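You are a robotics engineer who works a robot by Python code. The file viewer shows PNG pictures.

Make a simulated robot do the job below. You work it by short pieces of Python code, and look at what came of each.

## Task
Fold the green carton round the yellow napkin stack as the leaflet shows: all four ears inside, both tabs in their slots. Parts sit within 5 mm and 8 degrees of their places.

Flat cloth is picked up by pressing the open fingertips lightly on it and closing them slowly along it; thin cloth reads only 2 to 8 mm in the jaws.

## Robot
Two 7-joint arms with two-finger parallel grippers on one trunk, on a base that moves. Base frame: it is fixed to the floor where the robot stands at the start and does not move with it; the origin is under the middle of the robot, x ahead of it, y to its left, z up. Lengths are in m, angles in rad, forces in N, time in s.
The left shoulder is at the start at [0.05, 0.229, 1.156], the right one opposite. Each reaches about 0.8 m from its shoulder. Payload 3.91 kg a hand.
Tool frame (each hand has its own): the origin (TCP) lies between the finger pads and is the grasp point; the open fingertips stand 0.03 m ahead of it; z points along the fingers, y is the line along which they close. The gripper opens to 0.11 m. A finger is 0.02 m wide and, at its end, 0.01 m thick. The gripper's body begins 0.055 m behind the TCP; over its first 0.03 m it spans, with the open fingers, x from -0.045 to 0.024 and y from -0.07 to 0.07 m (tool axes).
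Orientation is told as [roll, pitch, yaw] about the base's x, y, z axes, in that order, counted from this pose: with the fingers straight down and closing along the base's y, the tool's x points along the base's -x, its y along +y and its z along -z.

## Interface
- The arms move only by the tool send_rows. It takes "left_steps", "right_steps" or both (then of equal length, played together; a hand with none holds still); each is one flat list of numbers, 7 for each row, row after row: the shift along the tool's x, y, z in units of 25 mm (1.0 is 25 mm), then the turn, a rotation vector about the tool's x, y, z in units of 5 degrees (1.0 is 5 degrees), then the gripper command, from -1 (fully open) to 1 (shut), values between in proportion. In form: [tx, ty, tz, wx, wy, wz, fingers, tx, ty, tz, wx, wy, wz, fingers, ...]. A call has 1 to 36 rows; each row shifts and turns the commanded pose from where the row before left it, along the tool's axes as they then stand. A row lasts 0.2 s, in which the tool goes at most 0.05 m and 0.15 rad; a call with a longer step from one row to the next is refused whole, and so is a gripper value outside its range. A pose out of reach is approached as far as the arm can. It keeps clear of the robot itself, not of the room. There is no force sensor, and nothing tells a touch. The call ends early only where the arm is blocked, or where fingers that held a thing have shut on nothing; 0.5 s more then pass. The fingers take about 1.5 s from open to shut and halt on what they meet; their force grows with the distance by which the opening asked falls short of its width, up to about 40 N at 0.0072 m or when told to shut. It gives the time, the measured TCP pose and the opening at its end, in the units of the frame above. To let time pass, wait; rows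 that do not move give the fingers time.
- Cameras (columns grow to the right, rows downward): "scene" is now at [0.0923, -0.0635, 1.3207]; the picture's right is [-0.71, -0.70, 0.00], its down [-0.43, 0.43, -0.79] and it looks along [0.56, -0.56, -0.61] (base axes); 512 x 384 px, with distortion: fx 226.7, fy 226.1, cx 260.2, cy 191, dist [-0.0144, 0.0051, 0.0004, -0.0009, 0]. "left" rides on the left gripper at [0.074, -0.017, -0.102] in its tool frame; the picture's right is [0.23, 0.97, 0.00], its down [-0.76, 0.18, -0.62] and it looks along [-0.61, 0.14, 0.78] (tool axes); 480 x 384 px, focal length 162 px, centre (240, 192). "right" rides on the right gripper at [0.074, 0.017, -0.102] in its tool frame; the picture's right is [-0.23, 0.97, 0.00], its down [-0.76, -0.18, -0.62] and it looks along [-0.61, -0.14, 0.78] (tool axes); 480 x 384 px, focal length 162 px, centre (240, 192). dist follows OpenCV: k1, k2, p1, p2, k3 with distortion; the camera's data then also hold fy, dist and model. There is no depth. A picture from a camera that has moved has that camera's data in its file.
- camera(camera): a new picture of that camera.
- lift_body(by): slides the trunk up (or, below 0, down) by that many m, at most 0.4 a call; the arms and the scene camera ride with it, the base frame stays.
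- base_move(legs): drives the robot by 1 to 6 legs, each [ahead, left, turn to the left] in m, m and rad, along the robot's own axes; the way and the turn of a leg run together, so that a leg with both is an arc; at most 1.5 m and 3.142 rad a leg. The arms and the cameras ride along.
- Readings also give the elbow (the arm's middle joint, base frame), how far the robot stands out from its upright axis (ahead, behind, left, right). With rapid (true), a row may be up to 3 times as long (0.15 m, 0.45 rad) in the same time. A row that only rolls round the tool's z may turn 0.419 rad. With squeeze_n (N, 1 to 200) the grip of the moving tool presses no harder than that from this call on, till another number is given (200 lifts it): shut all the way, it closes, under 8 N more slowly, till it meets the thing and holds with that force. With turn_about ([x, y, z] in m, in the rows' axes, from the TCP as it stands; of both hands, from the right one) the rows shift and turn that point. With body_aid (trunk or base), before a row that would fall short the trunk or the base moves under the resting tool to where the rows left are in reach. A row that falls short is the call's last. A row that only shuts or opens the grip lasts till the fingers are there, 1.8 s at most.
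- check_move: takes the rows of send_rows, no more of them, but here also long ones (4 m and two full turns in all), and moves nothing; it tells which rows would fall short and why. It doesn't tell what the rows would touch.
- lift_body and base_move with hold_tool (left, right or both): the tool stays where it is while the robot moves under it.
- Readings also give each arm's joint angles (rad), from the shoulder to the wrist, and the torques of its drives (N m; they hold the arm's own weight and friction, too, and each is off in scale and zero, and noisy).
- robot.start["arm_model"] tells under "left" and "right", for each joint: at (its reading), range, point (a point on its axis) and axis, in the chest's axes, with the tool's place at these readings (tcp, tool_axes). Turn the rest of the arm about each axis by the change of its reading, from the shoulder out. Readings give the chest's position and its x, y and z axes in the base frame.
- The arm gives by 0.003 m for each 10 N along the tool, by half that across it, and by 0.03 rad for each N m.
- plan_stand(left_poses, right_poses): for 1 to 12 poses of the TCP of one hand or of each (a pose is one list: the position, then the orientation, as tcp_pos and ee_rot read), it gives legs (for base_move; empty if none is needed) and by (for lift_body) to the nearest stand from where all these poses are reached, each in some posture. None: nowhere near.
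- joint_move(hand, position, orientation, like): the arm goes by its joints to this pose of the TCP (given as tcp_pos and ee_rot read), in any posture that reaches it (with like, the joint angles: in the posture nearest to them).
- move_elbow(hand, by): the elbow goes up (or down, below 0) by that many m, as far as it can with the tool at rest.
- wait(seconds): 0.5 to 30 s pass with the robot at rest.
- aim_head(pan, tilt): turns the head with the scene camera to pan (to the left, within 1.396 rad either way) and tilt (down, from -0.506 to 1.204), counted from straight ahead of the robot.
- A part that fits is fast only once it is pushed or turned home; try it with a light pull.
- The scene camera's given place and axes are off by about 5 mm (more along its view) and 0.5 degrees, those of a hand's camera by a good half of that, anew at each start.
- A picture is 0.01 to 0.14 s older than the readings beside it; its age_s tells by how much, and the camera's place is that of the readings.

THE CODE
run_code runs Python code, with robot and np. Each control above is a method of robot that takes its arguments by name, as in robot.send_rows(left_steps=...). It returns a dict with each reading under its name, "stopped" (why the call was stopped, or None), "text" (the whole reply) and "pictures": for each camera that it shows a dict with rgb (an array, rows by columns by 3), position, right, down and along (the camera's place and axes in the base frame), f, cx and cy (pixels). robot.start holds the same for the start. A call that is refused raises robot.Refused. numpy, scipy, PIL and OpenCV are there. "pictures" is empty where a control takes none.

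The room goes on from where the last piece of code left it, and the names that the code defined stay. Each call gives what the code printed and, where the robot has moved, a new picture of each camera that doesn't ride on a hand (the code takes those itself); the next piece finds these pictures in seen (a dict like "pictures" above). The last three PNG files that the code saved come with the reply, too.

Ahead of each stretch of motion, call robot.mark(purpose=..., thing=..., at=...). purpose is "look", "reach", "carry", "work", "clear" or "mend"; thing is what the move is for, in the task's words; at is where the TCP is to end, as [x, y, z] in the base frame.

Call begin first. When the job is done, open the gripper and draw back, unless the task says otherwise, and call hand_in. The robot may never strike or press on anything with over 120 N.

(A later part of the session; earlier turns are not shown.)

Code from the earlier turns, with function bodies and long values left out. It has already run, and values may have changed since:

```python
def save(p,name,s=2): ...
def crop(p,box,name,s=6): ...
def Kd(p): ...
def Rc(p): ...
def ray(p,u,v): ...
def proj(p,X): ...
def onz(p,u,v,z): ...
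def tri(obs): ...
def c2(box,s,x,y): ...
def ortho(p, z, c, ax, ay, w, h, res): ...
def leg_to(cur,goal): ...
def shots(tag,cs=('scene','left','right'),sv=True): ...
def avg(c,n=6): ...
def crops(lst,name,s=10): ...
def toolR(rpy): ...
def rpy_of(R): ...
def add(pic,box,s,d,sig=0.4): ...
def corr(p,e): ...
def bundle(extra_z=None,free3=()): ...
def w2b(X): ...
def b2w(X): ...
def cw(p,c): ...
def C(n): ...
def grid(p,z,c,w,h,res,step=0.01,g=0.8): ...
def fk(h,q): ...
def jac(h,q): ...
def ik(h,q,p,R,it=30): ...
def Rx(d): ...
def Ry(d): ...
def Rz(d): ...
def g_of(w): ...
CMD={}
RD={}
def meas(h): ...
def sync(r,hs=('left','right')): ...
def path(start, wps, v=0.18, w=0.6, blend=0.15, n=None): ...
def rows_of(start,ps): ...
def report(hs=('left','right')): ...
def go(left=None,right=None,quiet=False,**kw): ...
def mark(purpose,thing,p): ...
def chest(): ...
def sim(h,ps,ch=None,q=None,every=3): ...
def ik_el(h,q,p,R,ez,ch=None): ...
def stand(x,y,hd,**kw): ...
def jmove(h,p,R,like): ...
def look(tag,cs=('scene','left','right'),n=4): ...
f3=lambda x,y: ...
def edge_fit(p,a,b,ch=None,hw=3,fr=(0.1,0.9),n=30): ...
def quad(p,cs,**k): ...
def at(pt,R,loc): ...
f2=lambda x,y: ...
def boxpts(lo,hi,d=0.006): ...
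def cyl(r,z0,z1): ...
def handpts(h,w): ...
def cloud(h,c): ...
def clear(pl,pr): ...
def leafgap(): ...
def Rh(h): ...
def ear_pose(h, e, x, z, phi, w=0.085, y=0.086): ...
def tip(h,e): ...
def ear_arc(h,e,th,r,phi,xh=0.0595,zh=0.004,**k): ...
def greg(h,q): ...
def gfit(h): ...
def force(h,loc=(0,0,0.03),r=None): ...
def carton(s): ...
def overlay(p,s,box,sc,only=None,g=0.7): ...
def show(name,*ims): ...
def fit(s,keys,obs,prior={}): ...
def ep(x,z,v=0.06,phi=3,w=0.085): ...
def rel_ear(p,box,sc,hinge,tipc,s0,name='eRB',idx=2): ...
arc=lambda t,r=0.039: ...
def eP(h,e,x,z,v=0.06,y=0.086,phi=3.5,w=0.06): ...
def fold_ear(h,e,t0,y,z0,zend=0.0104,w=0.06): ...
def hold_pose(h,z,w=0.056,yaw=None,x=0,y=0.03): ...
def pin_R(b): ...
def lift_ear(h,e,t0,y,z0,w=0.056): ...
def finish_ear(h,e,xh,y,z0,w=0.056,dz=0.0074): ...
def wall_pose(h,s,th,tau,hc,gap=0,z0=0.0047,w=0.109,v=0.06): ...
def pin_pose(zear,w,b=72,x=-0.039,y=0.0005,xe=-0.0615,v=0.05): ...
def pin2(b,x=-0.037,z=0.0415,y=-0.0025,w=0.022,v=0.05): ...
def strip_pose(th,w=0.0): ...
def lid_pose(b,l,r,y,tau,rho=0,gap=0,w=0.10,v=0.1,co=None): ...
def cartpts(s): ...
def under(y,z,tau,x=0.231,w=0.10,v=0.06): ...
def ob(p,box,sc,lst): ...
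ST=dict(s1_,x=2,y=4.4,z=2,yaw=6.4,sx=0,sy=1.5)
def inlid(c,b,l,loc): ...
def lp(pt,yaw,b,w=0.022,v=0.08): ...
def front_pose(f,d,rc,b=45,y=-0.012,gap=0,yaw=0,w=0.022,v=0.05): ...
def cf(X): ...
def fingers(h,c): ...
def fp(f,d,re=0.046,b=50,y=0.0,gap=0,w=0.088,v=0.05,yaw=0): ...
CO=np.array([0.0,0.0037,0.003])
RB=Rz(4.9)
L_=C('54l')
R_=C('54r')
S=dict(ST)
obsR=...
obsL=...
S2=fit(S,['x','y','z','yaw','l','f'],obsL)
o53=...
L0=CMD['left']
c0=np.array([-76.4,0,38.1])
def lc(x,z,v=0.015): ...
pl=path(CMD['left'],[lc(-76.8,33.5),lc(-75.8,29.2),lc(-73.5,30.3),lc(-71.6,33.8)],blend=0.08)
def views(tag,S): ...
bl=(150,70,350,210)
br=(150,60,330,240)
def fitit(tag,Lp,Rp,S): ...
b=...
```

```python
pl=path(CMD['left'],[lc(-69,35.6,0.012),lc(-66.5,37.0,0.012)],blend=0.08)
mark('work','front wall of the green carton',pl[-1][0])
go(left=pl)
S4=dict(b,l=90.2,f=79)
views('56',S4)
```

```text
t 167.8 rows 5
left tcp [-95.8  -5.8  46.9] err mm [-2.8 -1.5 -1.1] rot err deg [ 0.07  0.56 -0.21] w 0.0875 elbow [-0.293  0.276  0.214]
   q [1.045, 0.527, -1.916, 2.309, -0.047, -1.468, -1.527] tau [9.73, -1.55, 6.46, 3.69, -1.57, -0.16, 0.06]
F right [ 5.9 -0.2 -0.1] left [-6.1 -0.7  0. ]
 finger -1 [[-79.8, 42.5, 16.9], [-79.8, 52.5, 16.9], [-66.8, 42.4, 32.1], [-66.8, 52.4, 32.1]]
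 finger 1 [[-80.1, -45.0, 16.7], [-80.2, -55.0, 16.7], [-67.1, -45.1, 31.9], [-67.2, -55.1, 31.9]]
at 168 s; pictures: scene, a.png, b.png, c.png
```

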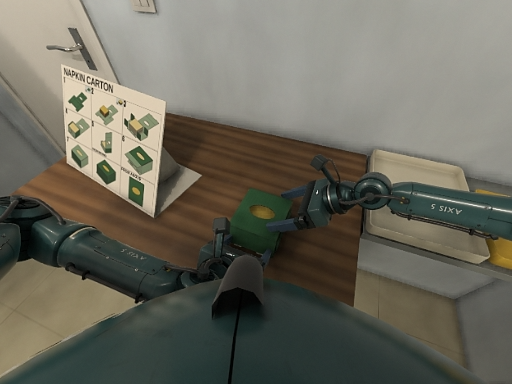

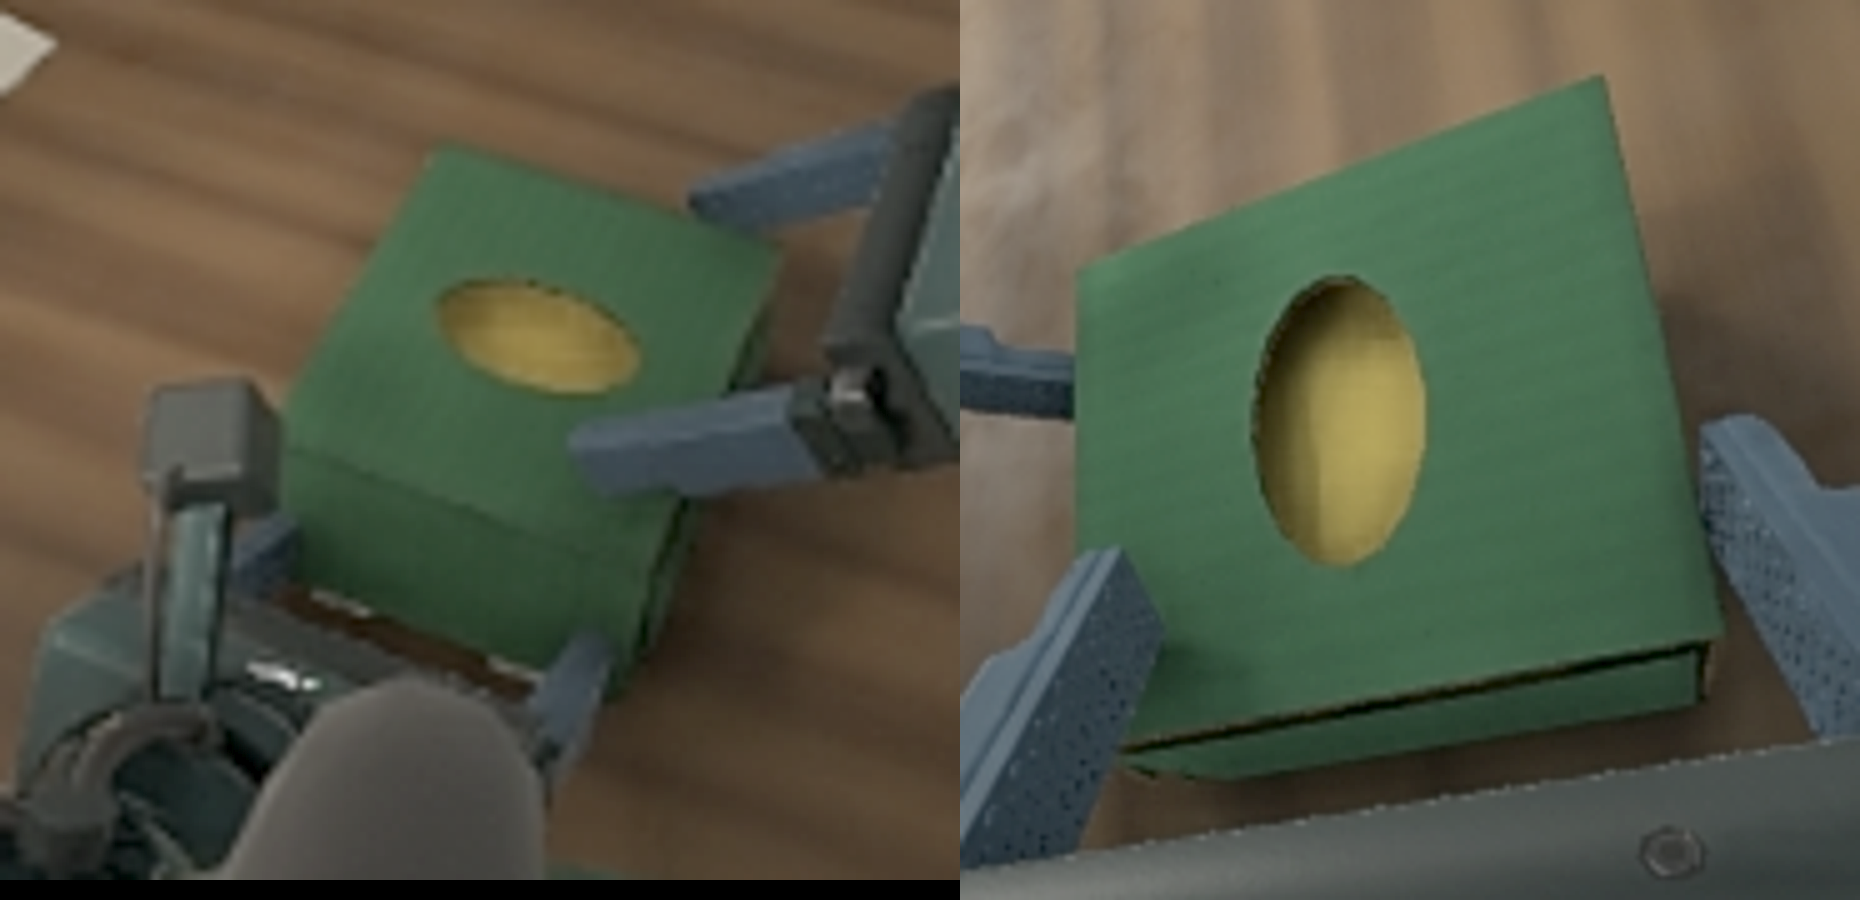

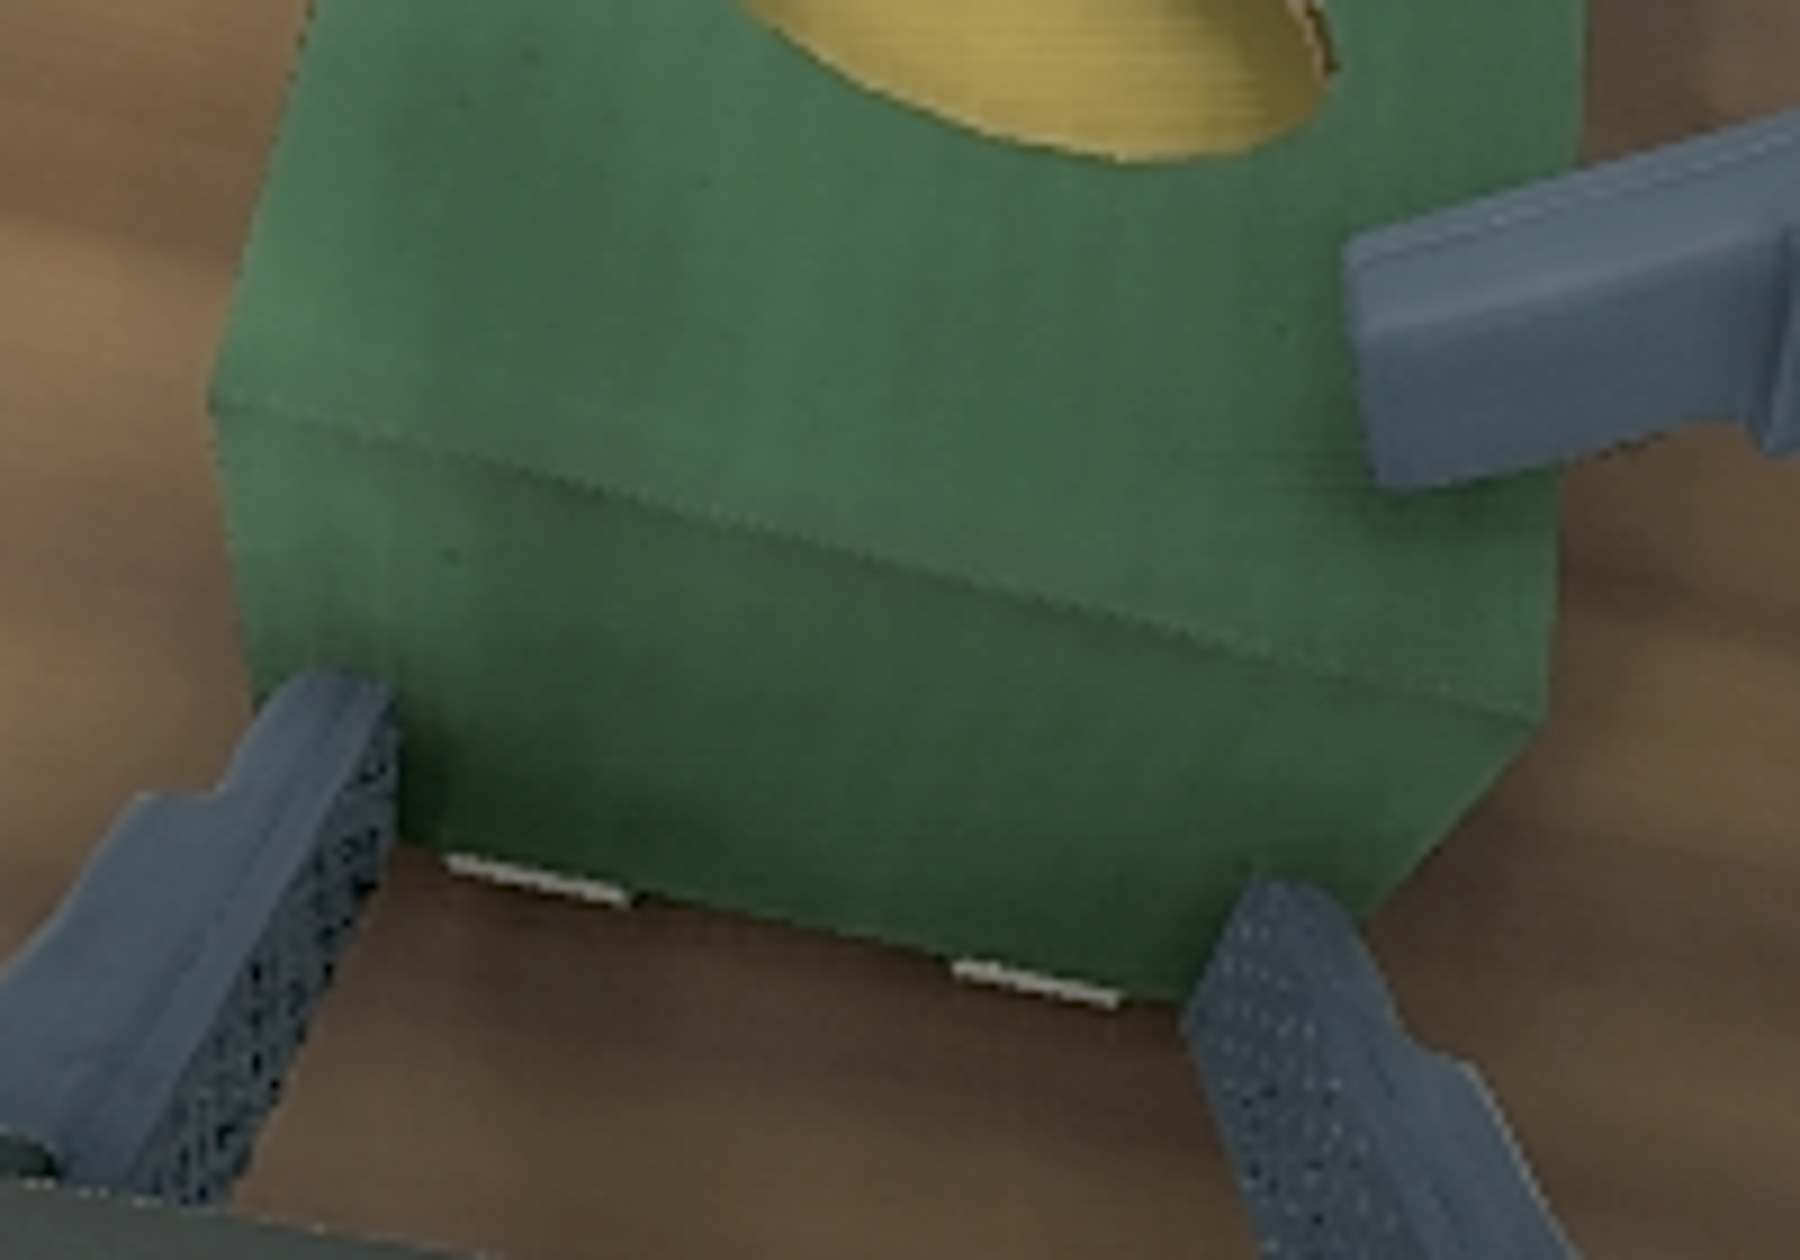

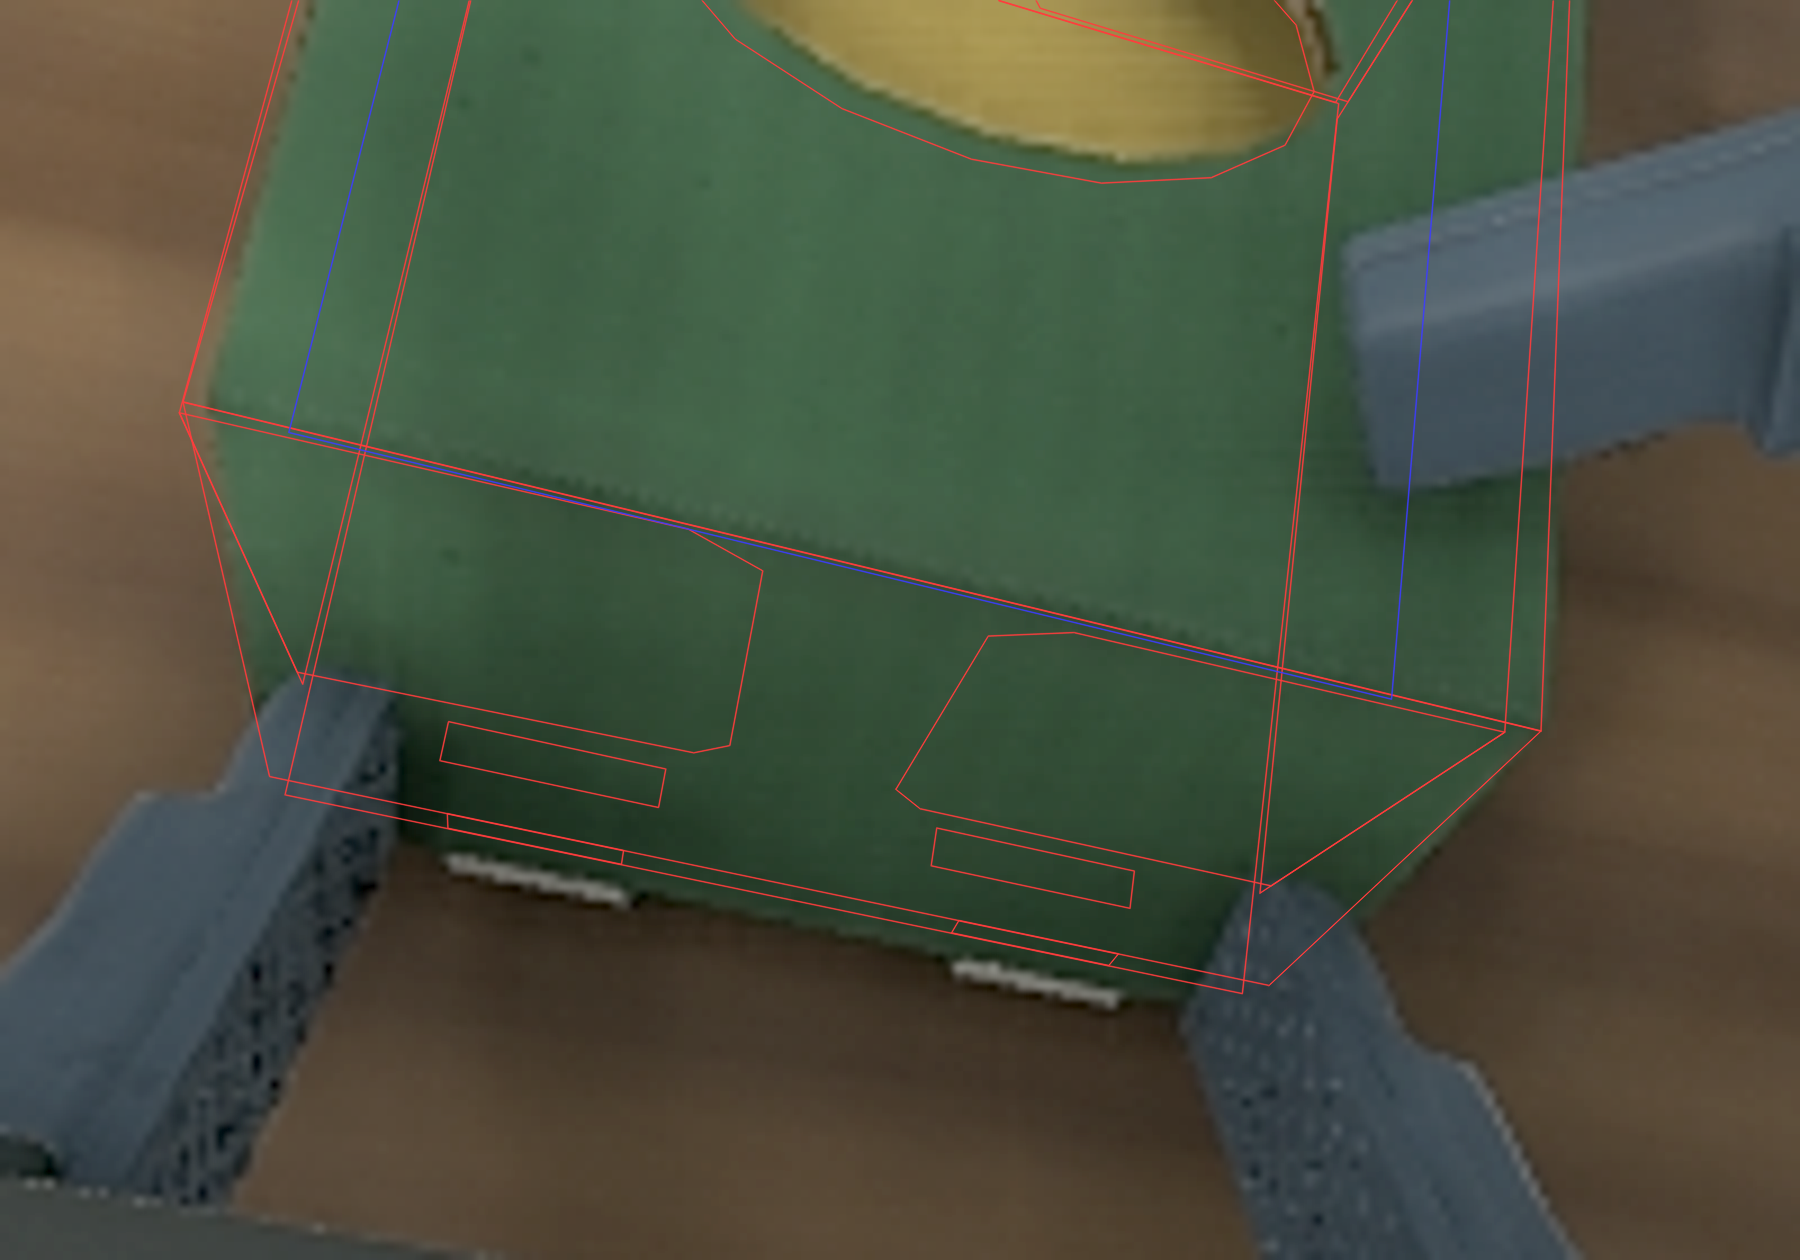

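```python
a,b,c=fitit('56',[('lid',2,(208,397)),('lid',1,(1543,722)),('tab1',3,(448,850)),('tab1',0,(630,888)),('tab-1',0,(956,957)),('tab-1',3,(1121,989))],[('lid',3,(1602,73)),('lid',0,(1722,633)),('lid',2,(1082,268)),('wR',1,(1696,704)),('base',0,(1180,776))],S4)
print(RD['right_width']);report(['right'])
show('a.png',np.vstack([overlay(C(t+'r'),None,(150,170,320,230),11,g=0.5) for t in('55','56')]))
show('b.png',overlay(C('56s'),None,(255,215,305,275),18,g=0.5),overlay(C('56s'),dict(b,x=b['x']+1.5),(255,215,305,275),18,g=0.5))
```

```text
{'x': 5.1, 'y': 4.5, 'yaw': 4.3, 'b': 87.7, 'l': 91.6} res 0.6
{'x': 3.8, 'y': 2.4, 'yaw': 4.7, 'l': 91.2, 'f': 70.9} res 0.7
{'x': 5.1, 'y': 3.1, 'z': 4.9, 'yaw': 4.8, 'b': 88.4, 'l': 92.2, 'f': 68.4} res 2.2
  d 1.6 wall from level 78.3
  d 2.3 wall from level 69.9
  d -1.2 wall from level 68.9
0.1033
right tcp [ 26.5 -49.6  80.3] err mm [1.6 1.4 2.4] rot err deg [ 0.07 -0.64 -0.36] w 0.1033 elbow [ 0.027 -0.494  0.26 ]
   q [1.075, 0.916, -1.532, 1.941, -1.511, 0.463, -0.4] tau [9.0, 0.1, 4.24, 6.01, 0.6, -0.04, 0.14]
at 168 s; pictures: a.png, b.png
```

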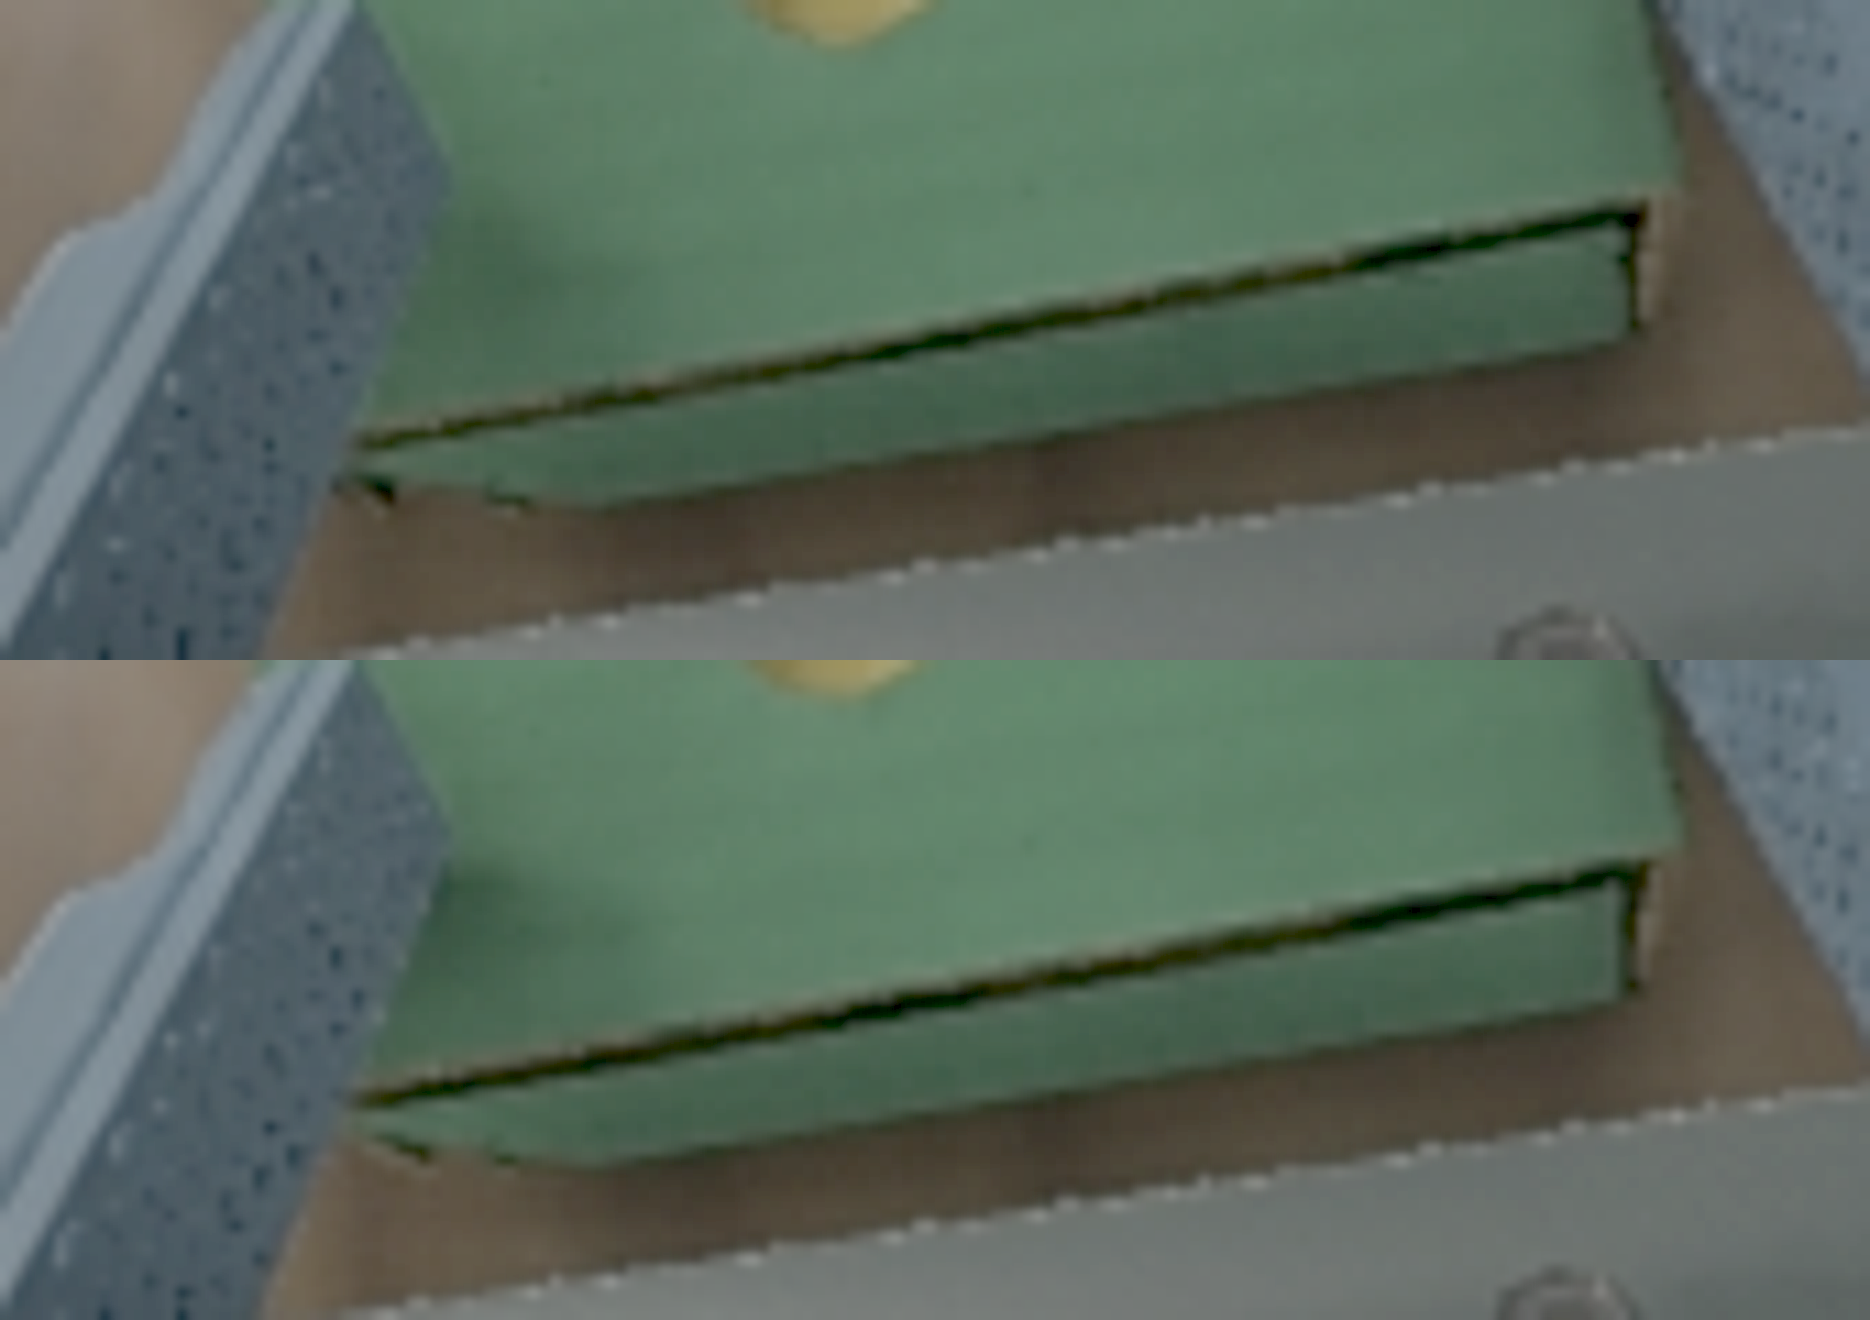

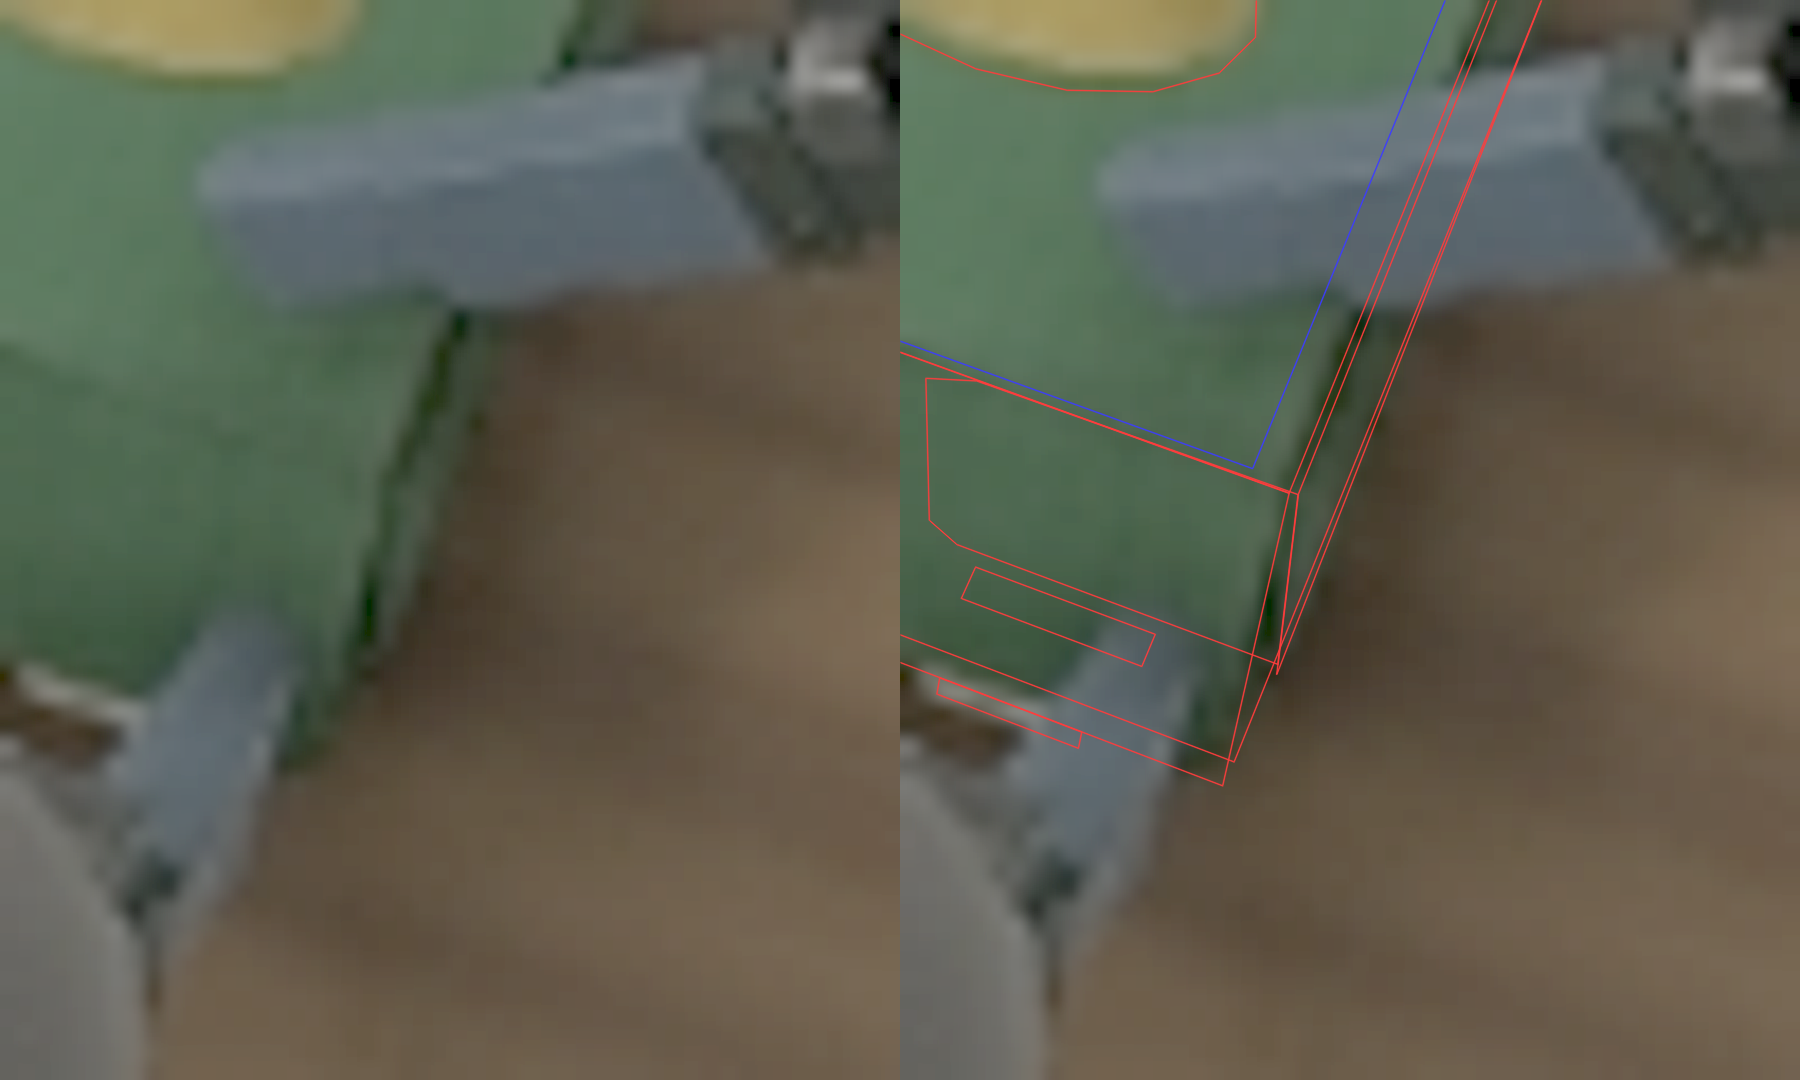

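```python
pl=path(CMD['left'],[lc(-63,37.2,0.012),lc(-58.5,36.8,0.012)],blend=0.08)
mark('work','front wall of the green carton',pl[-1][0])
go(left=pl,right=[CMD['right']],squeeze_n=25)
S4=dict(b,l=90.6,f=87,x=4.5)
views('57',S4)
```

```text
t 169.2 rows 5
left tcp [-88.   -4.8  46.3] err mm [-3.  -1.2 -1.5] rot err deg [ 0.06  0.56 -0.1 ] w 0.0875 elbow [-0.294  0.276  0.216]
   q [1.054, 0.52, -1.904, 2.286, -0.026, -1.449, -1.534] tau [10.74, -1.8, 6.74, 4.04, -1.63, -0.25, -0.01]
right tcp [ 26.3 -49.6  80.3] err mm [1.4 1.4 2.4] rot err deg [ 0.08 -0.57 -0.27] w 0.1033 elbow [ 0.027 -0.494  0.26 ]
   q [1.075, 0.916, -1.531, 1.941, -1.51, 0.463, -0.4] tau [8.89, 0.27, 4.42, 5.52, 0.64, 0.0, 0.05]
F right [ 5.5  0.2 -0.2] left [-4.9 -1.  -1.6]
 finger -1 [[-72.1, 42.8, 16.3], [-72.0, 52.8, 16.3], [-59.1, 42.7, 31.5], [-59.0, 52.7, 31.5]]
 finger 1 [[-72.2, -44.7, 16.1], [-72.2, -54.7, 16.1], [-59.2, -44.8, 31.3], [-59.2, -54.8, 31.3]]
at 169 s; pictures: scene, a.png, b.png, c.png
```

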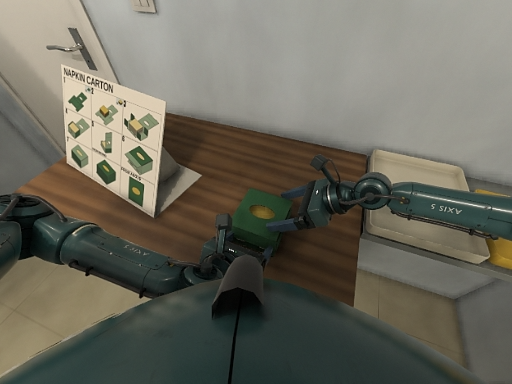

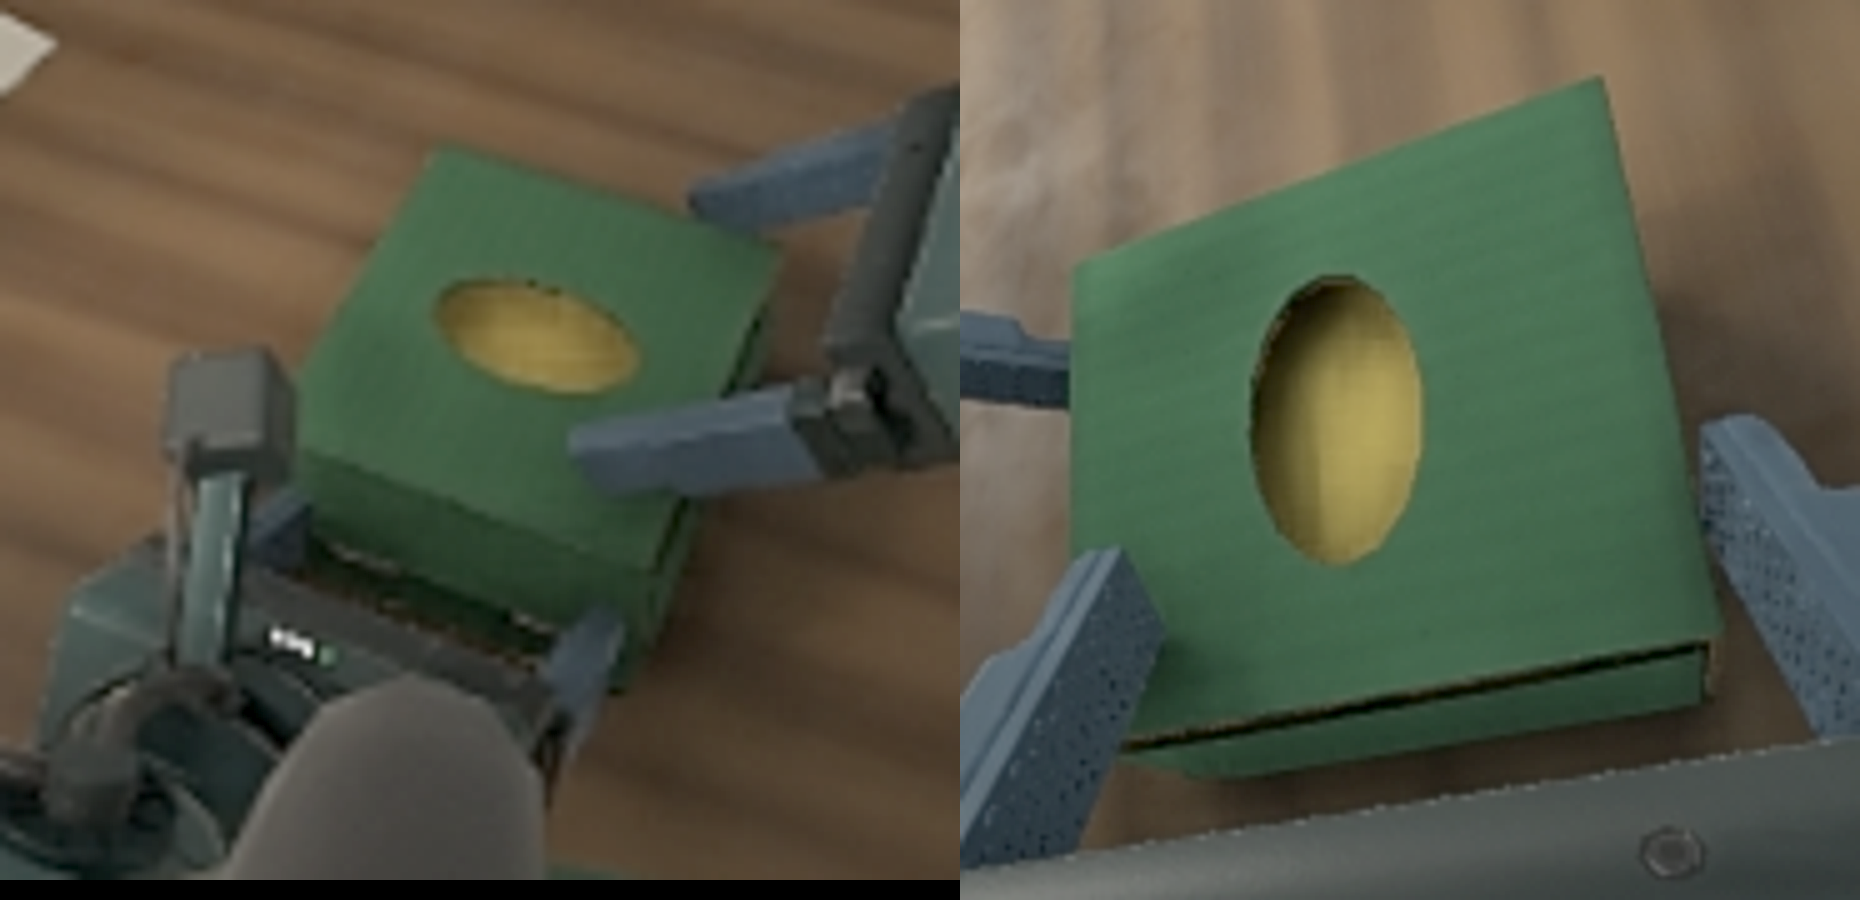

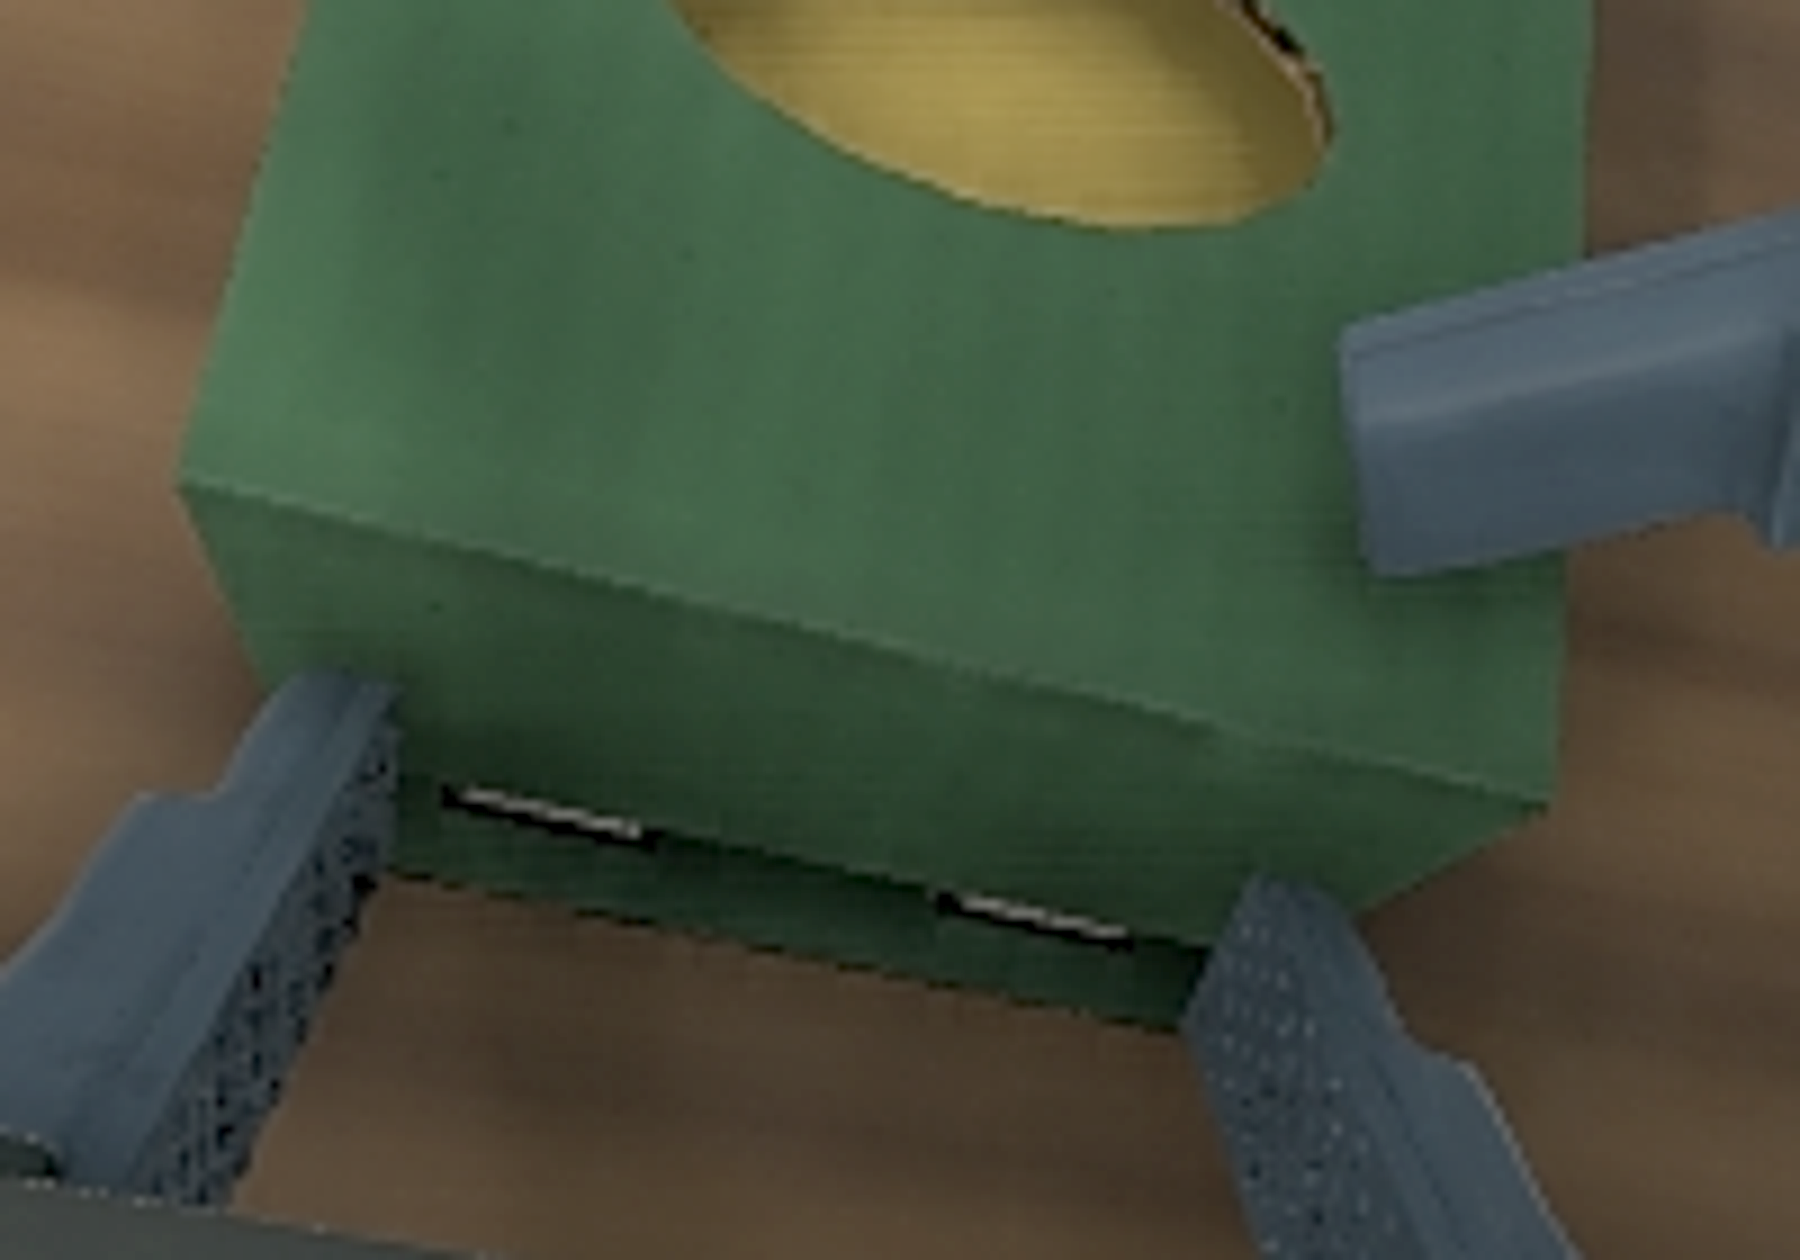

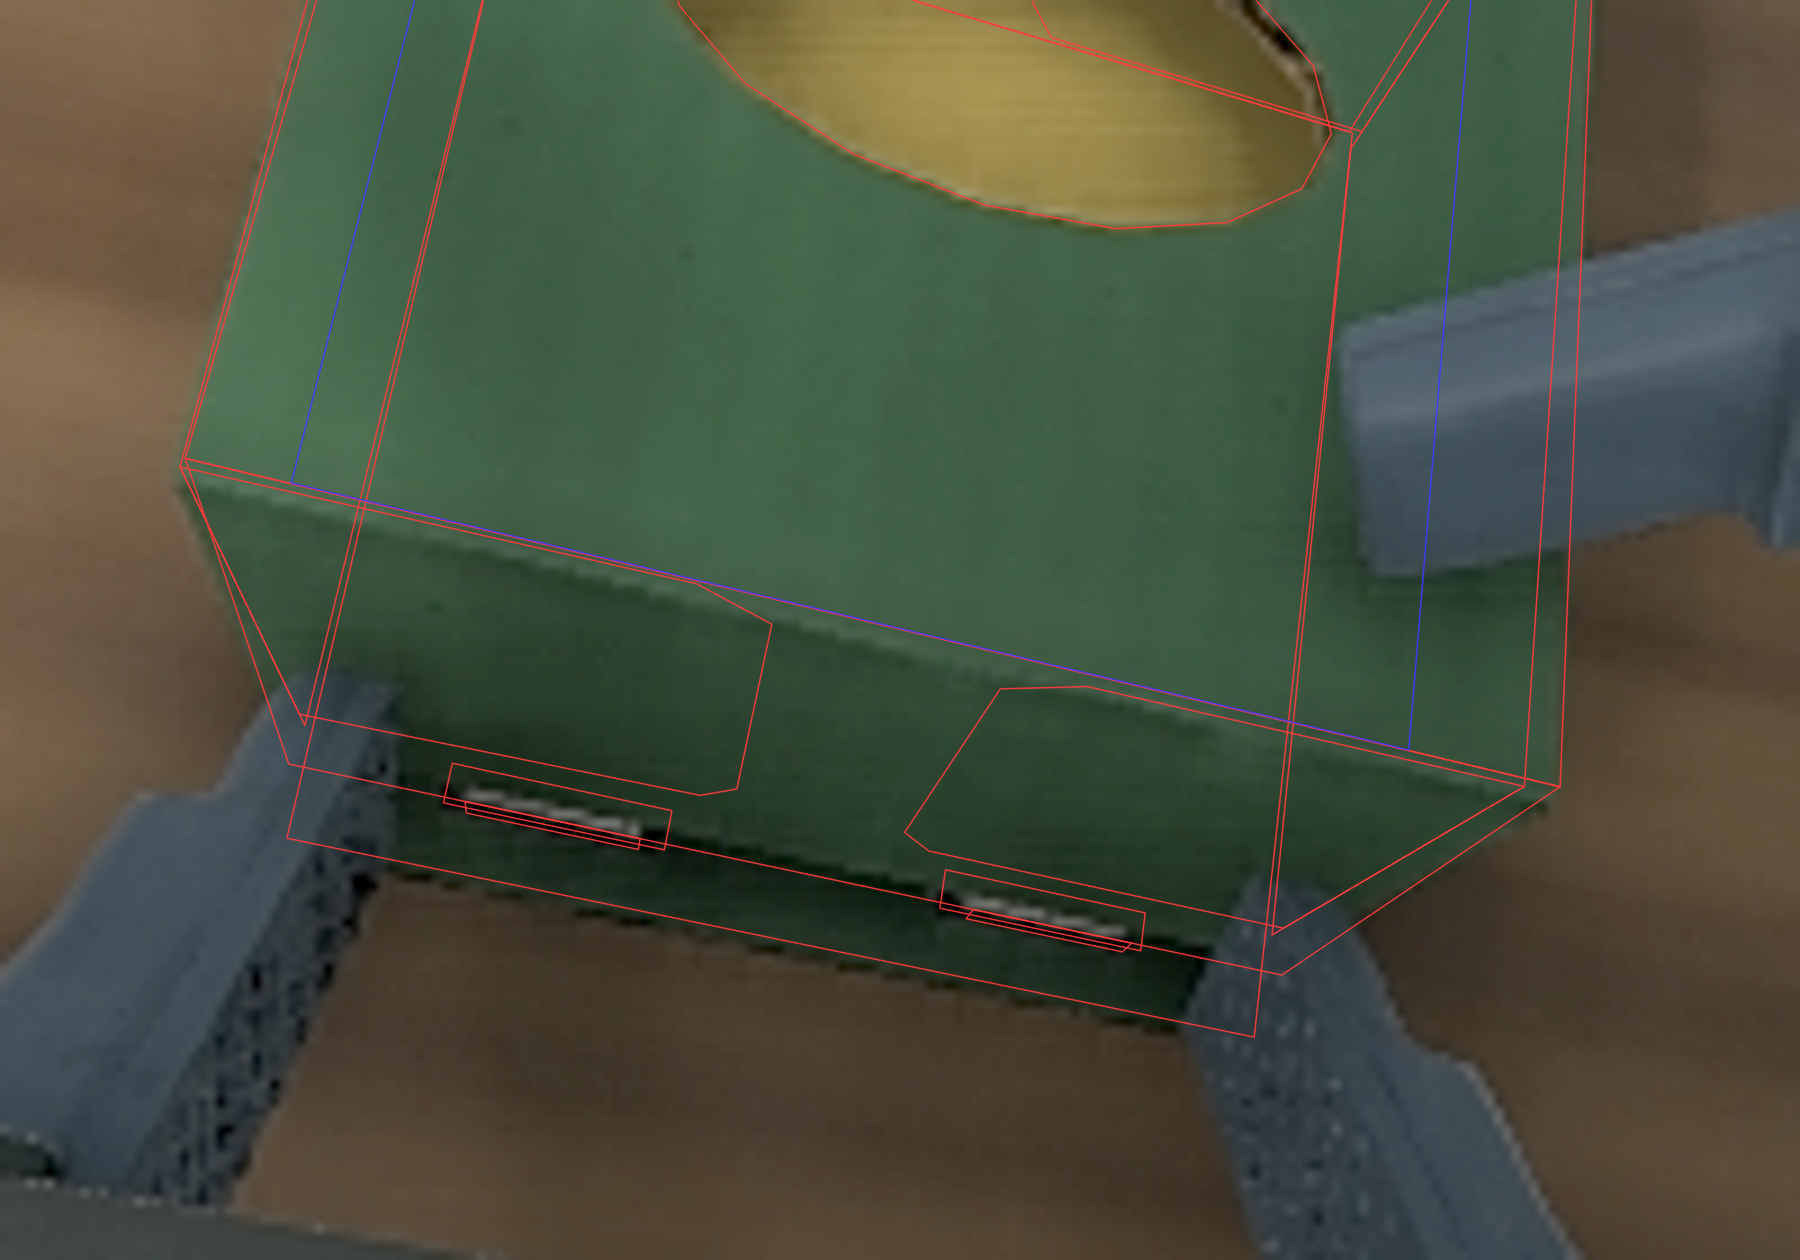

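```python
look('57b',cs=('left',),n=12)
show('a.png',overlay(C('57bl'),None,(190,145,290,190),19,g=0.45))
show('b.png',grid(C('57bl'),0.002,(-0.058,0.0),0.12,0.04,0.000065,step=0.002,g=0.45))
a,b,c=fitit('57',[('lid',2,(176,483)),('lid',1,(1552,803)),('tab1',3,(466,787)),('tab1',0,(641,823)),('tab-1',0,(962,895)),('tab-1',3,(1127,928))],[('lid',3,(1601,73)),('lid',0,(1722,633)),('lid',2,(1075,266)),('wR',1,(1699,704)),('base',0,(1185,776))],S4)
```

```text
{'x': 5.5, 'y': 4.4, 'yaw': 4.5, 'b': 88.7, 'l': 89.8} res 0.8
{'x': 3.7, 'y': 2.9, 'yaw': 4.9, 'l': 90.0, 'f': 90.8} res 0.9
{'x': 5.5, 'y': 3.4, 'z': 4.5, 'yaw': 4.8, 'b': 89.7, 'l': 90.3, 'f': 88.4} res 2.2
  d 3.4 wall from level 85.5
  d 3.0 wall from level 89.4
  d -0.0 wall from level 88.4
at 169 s; pictures: a.png, b.png
```

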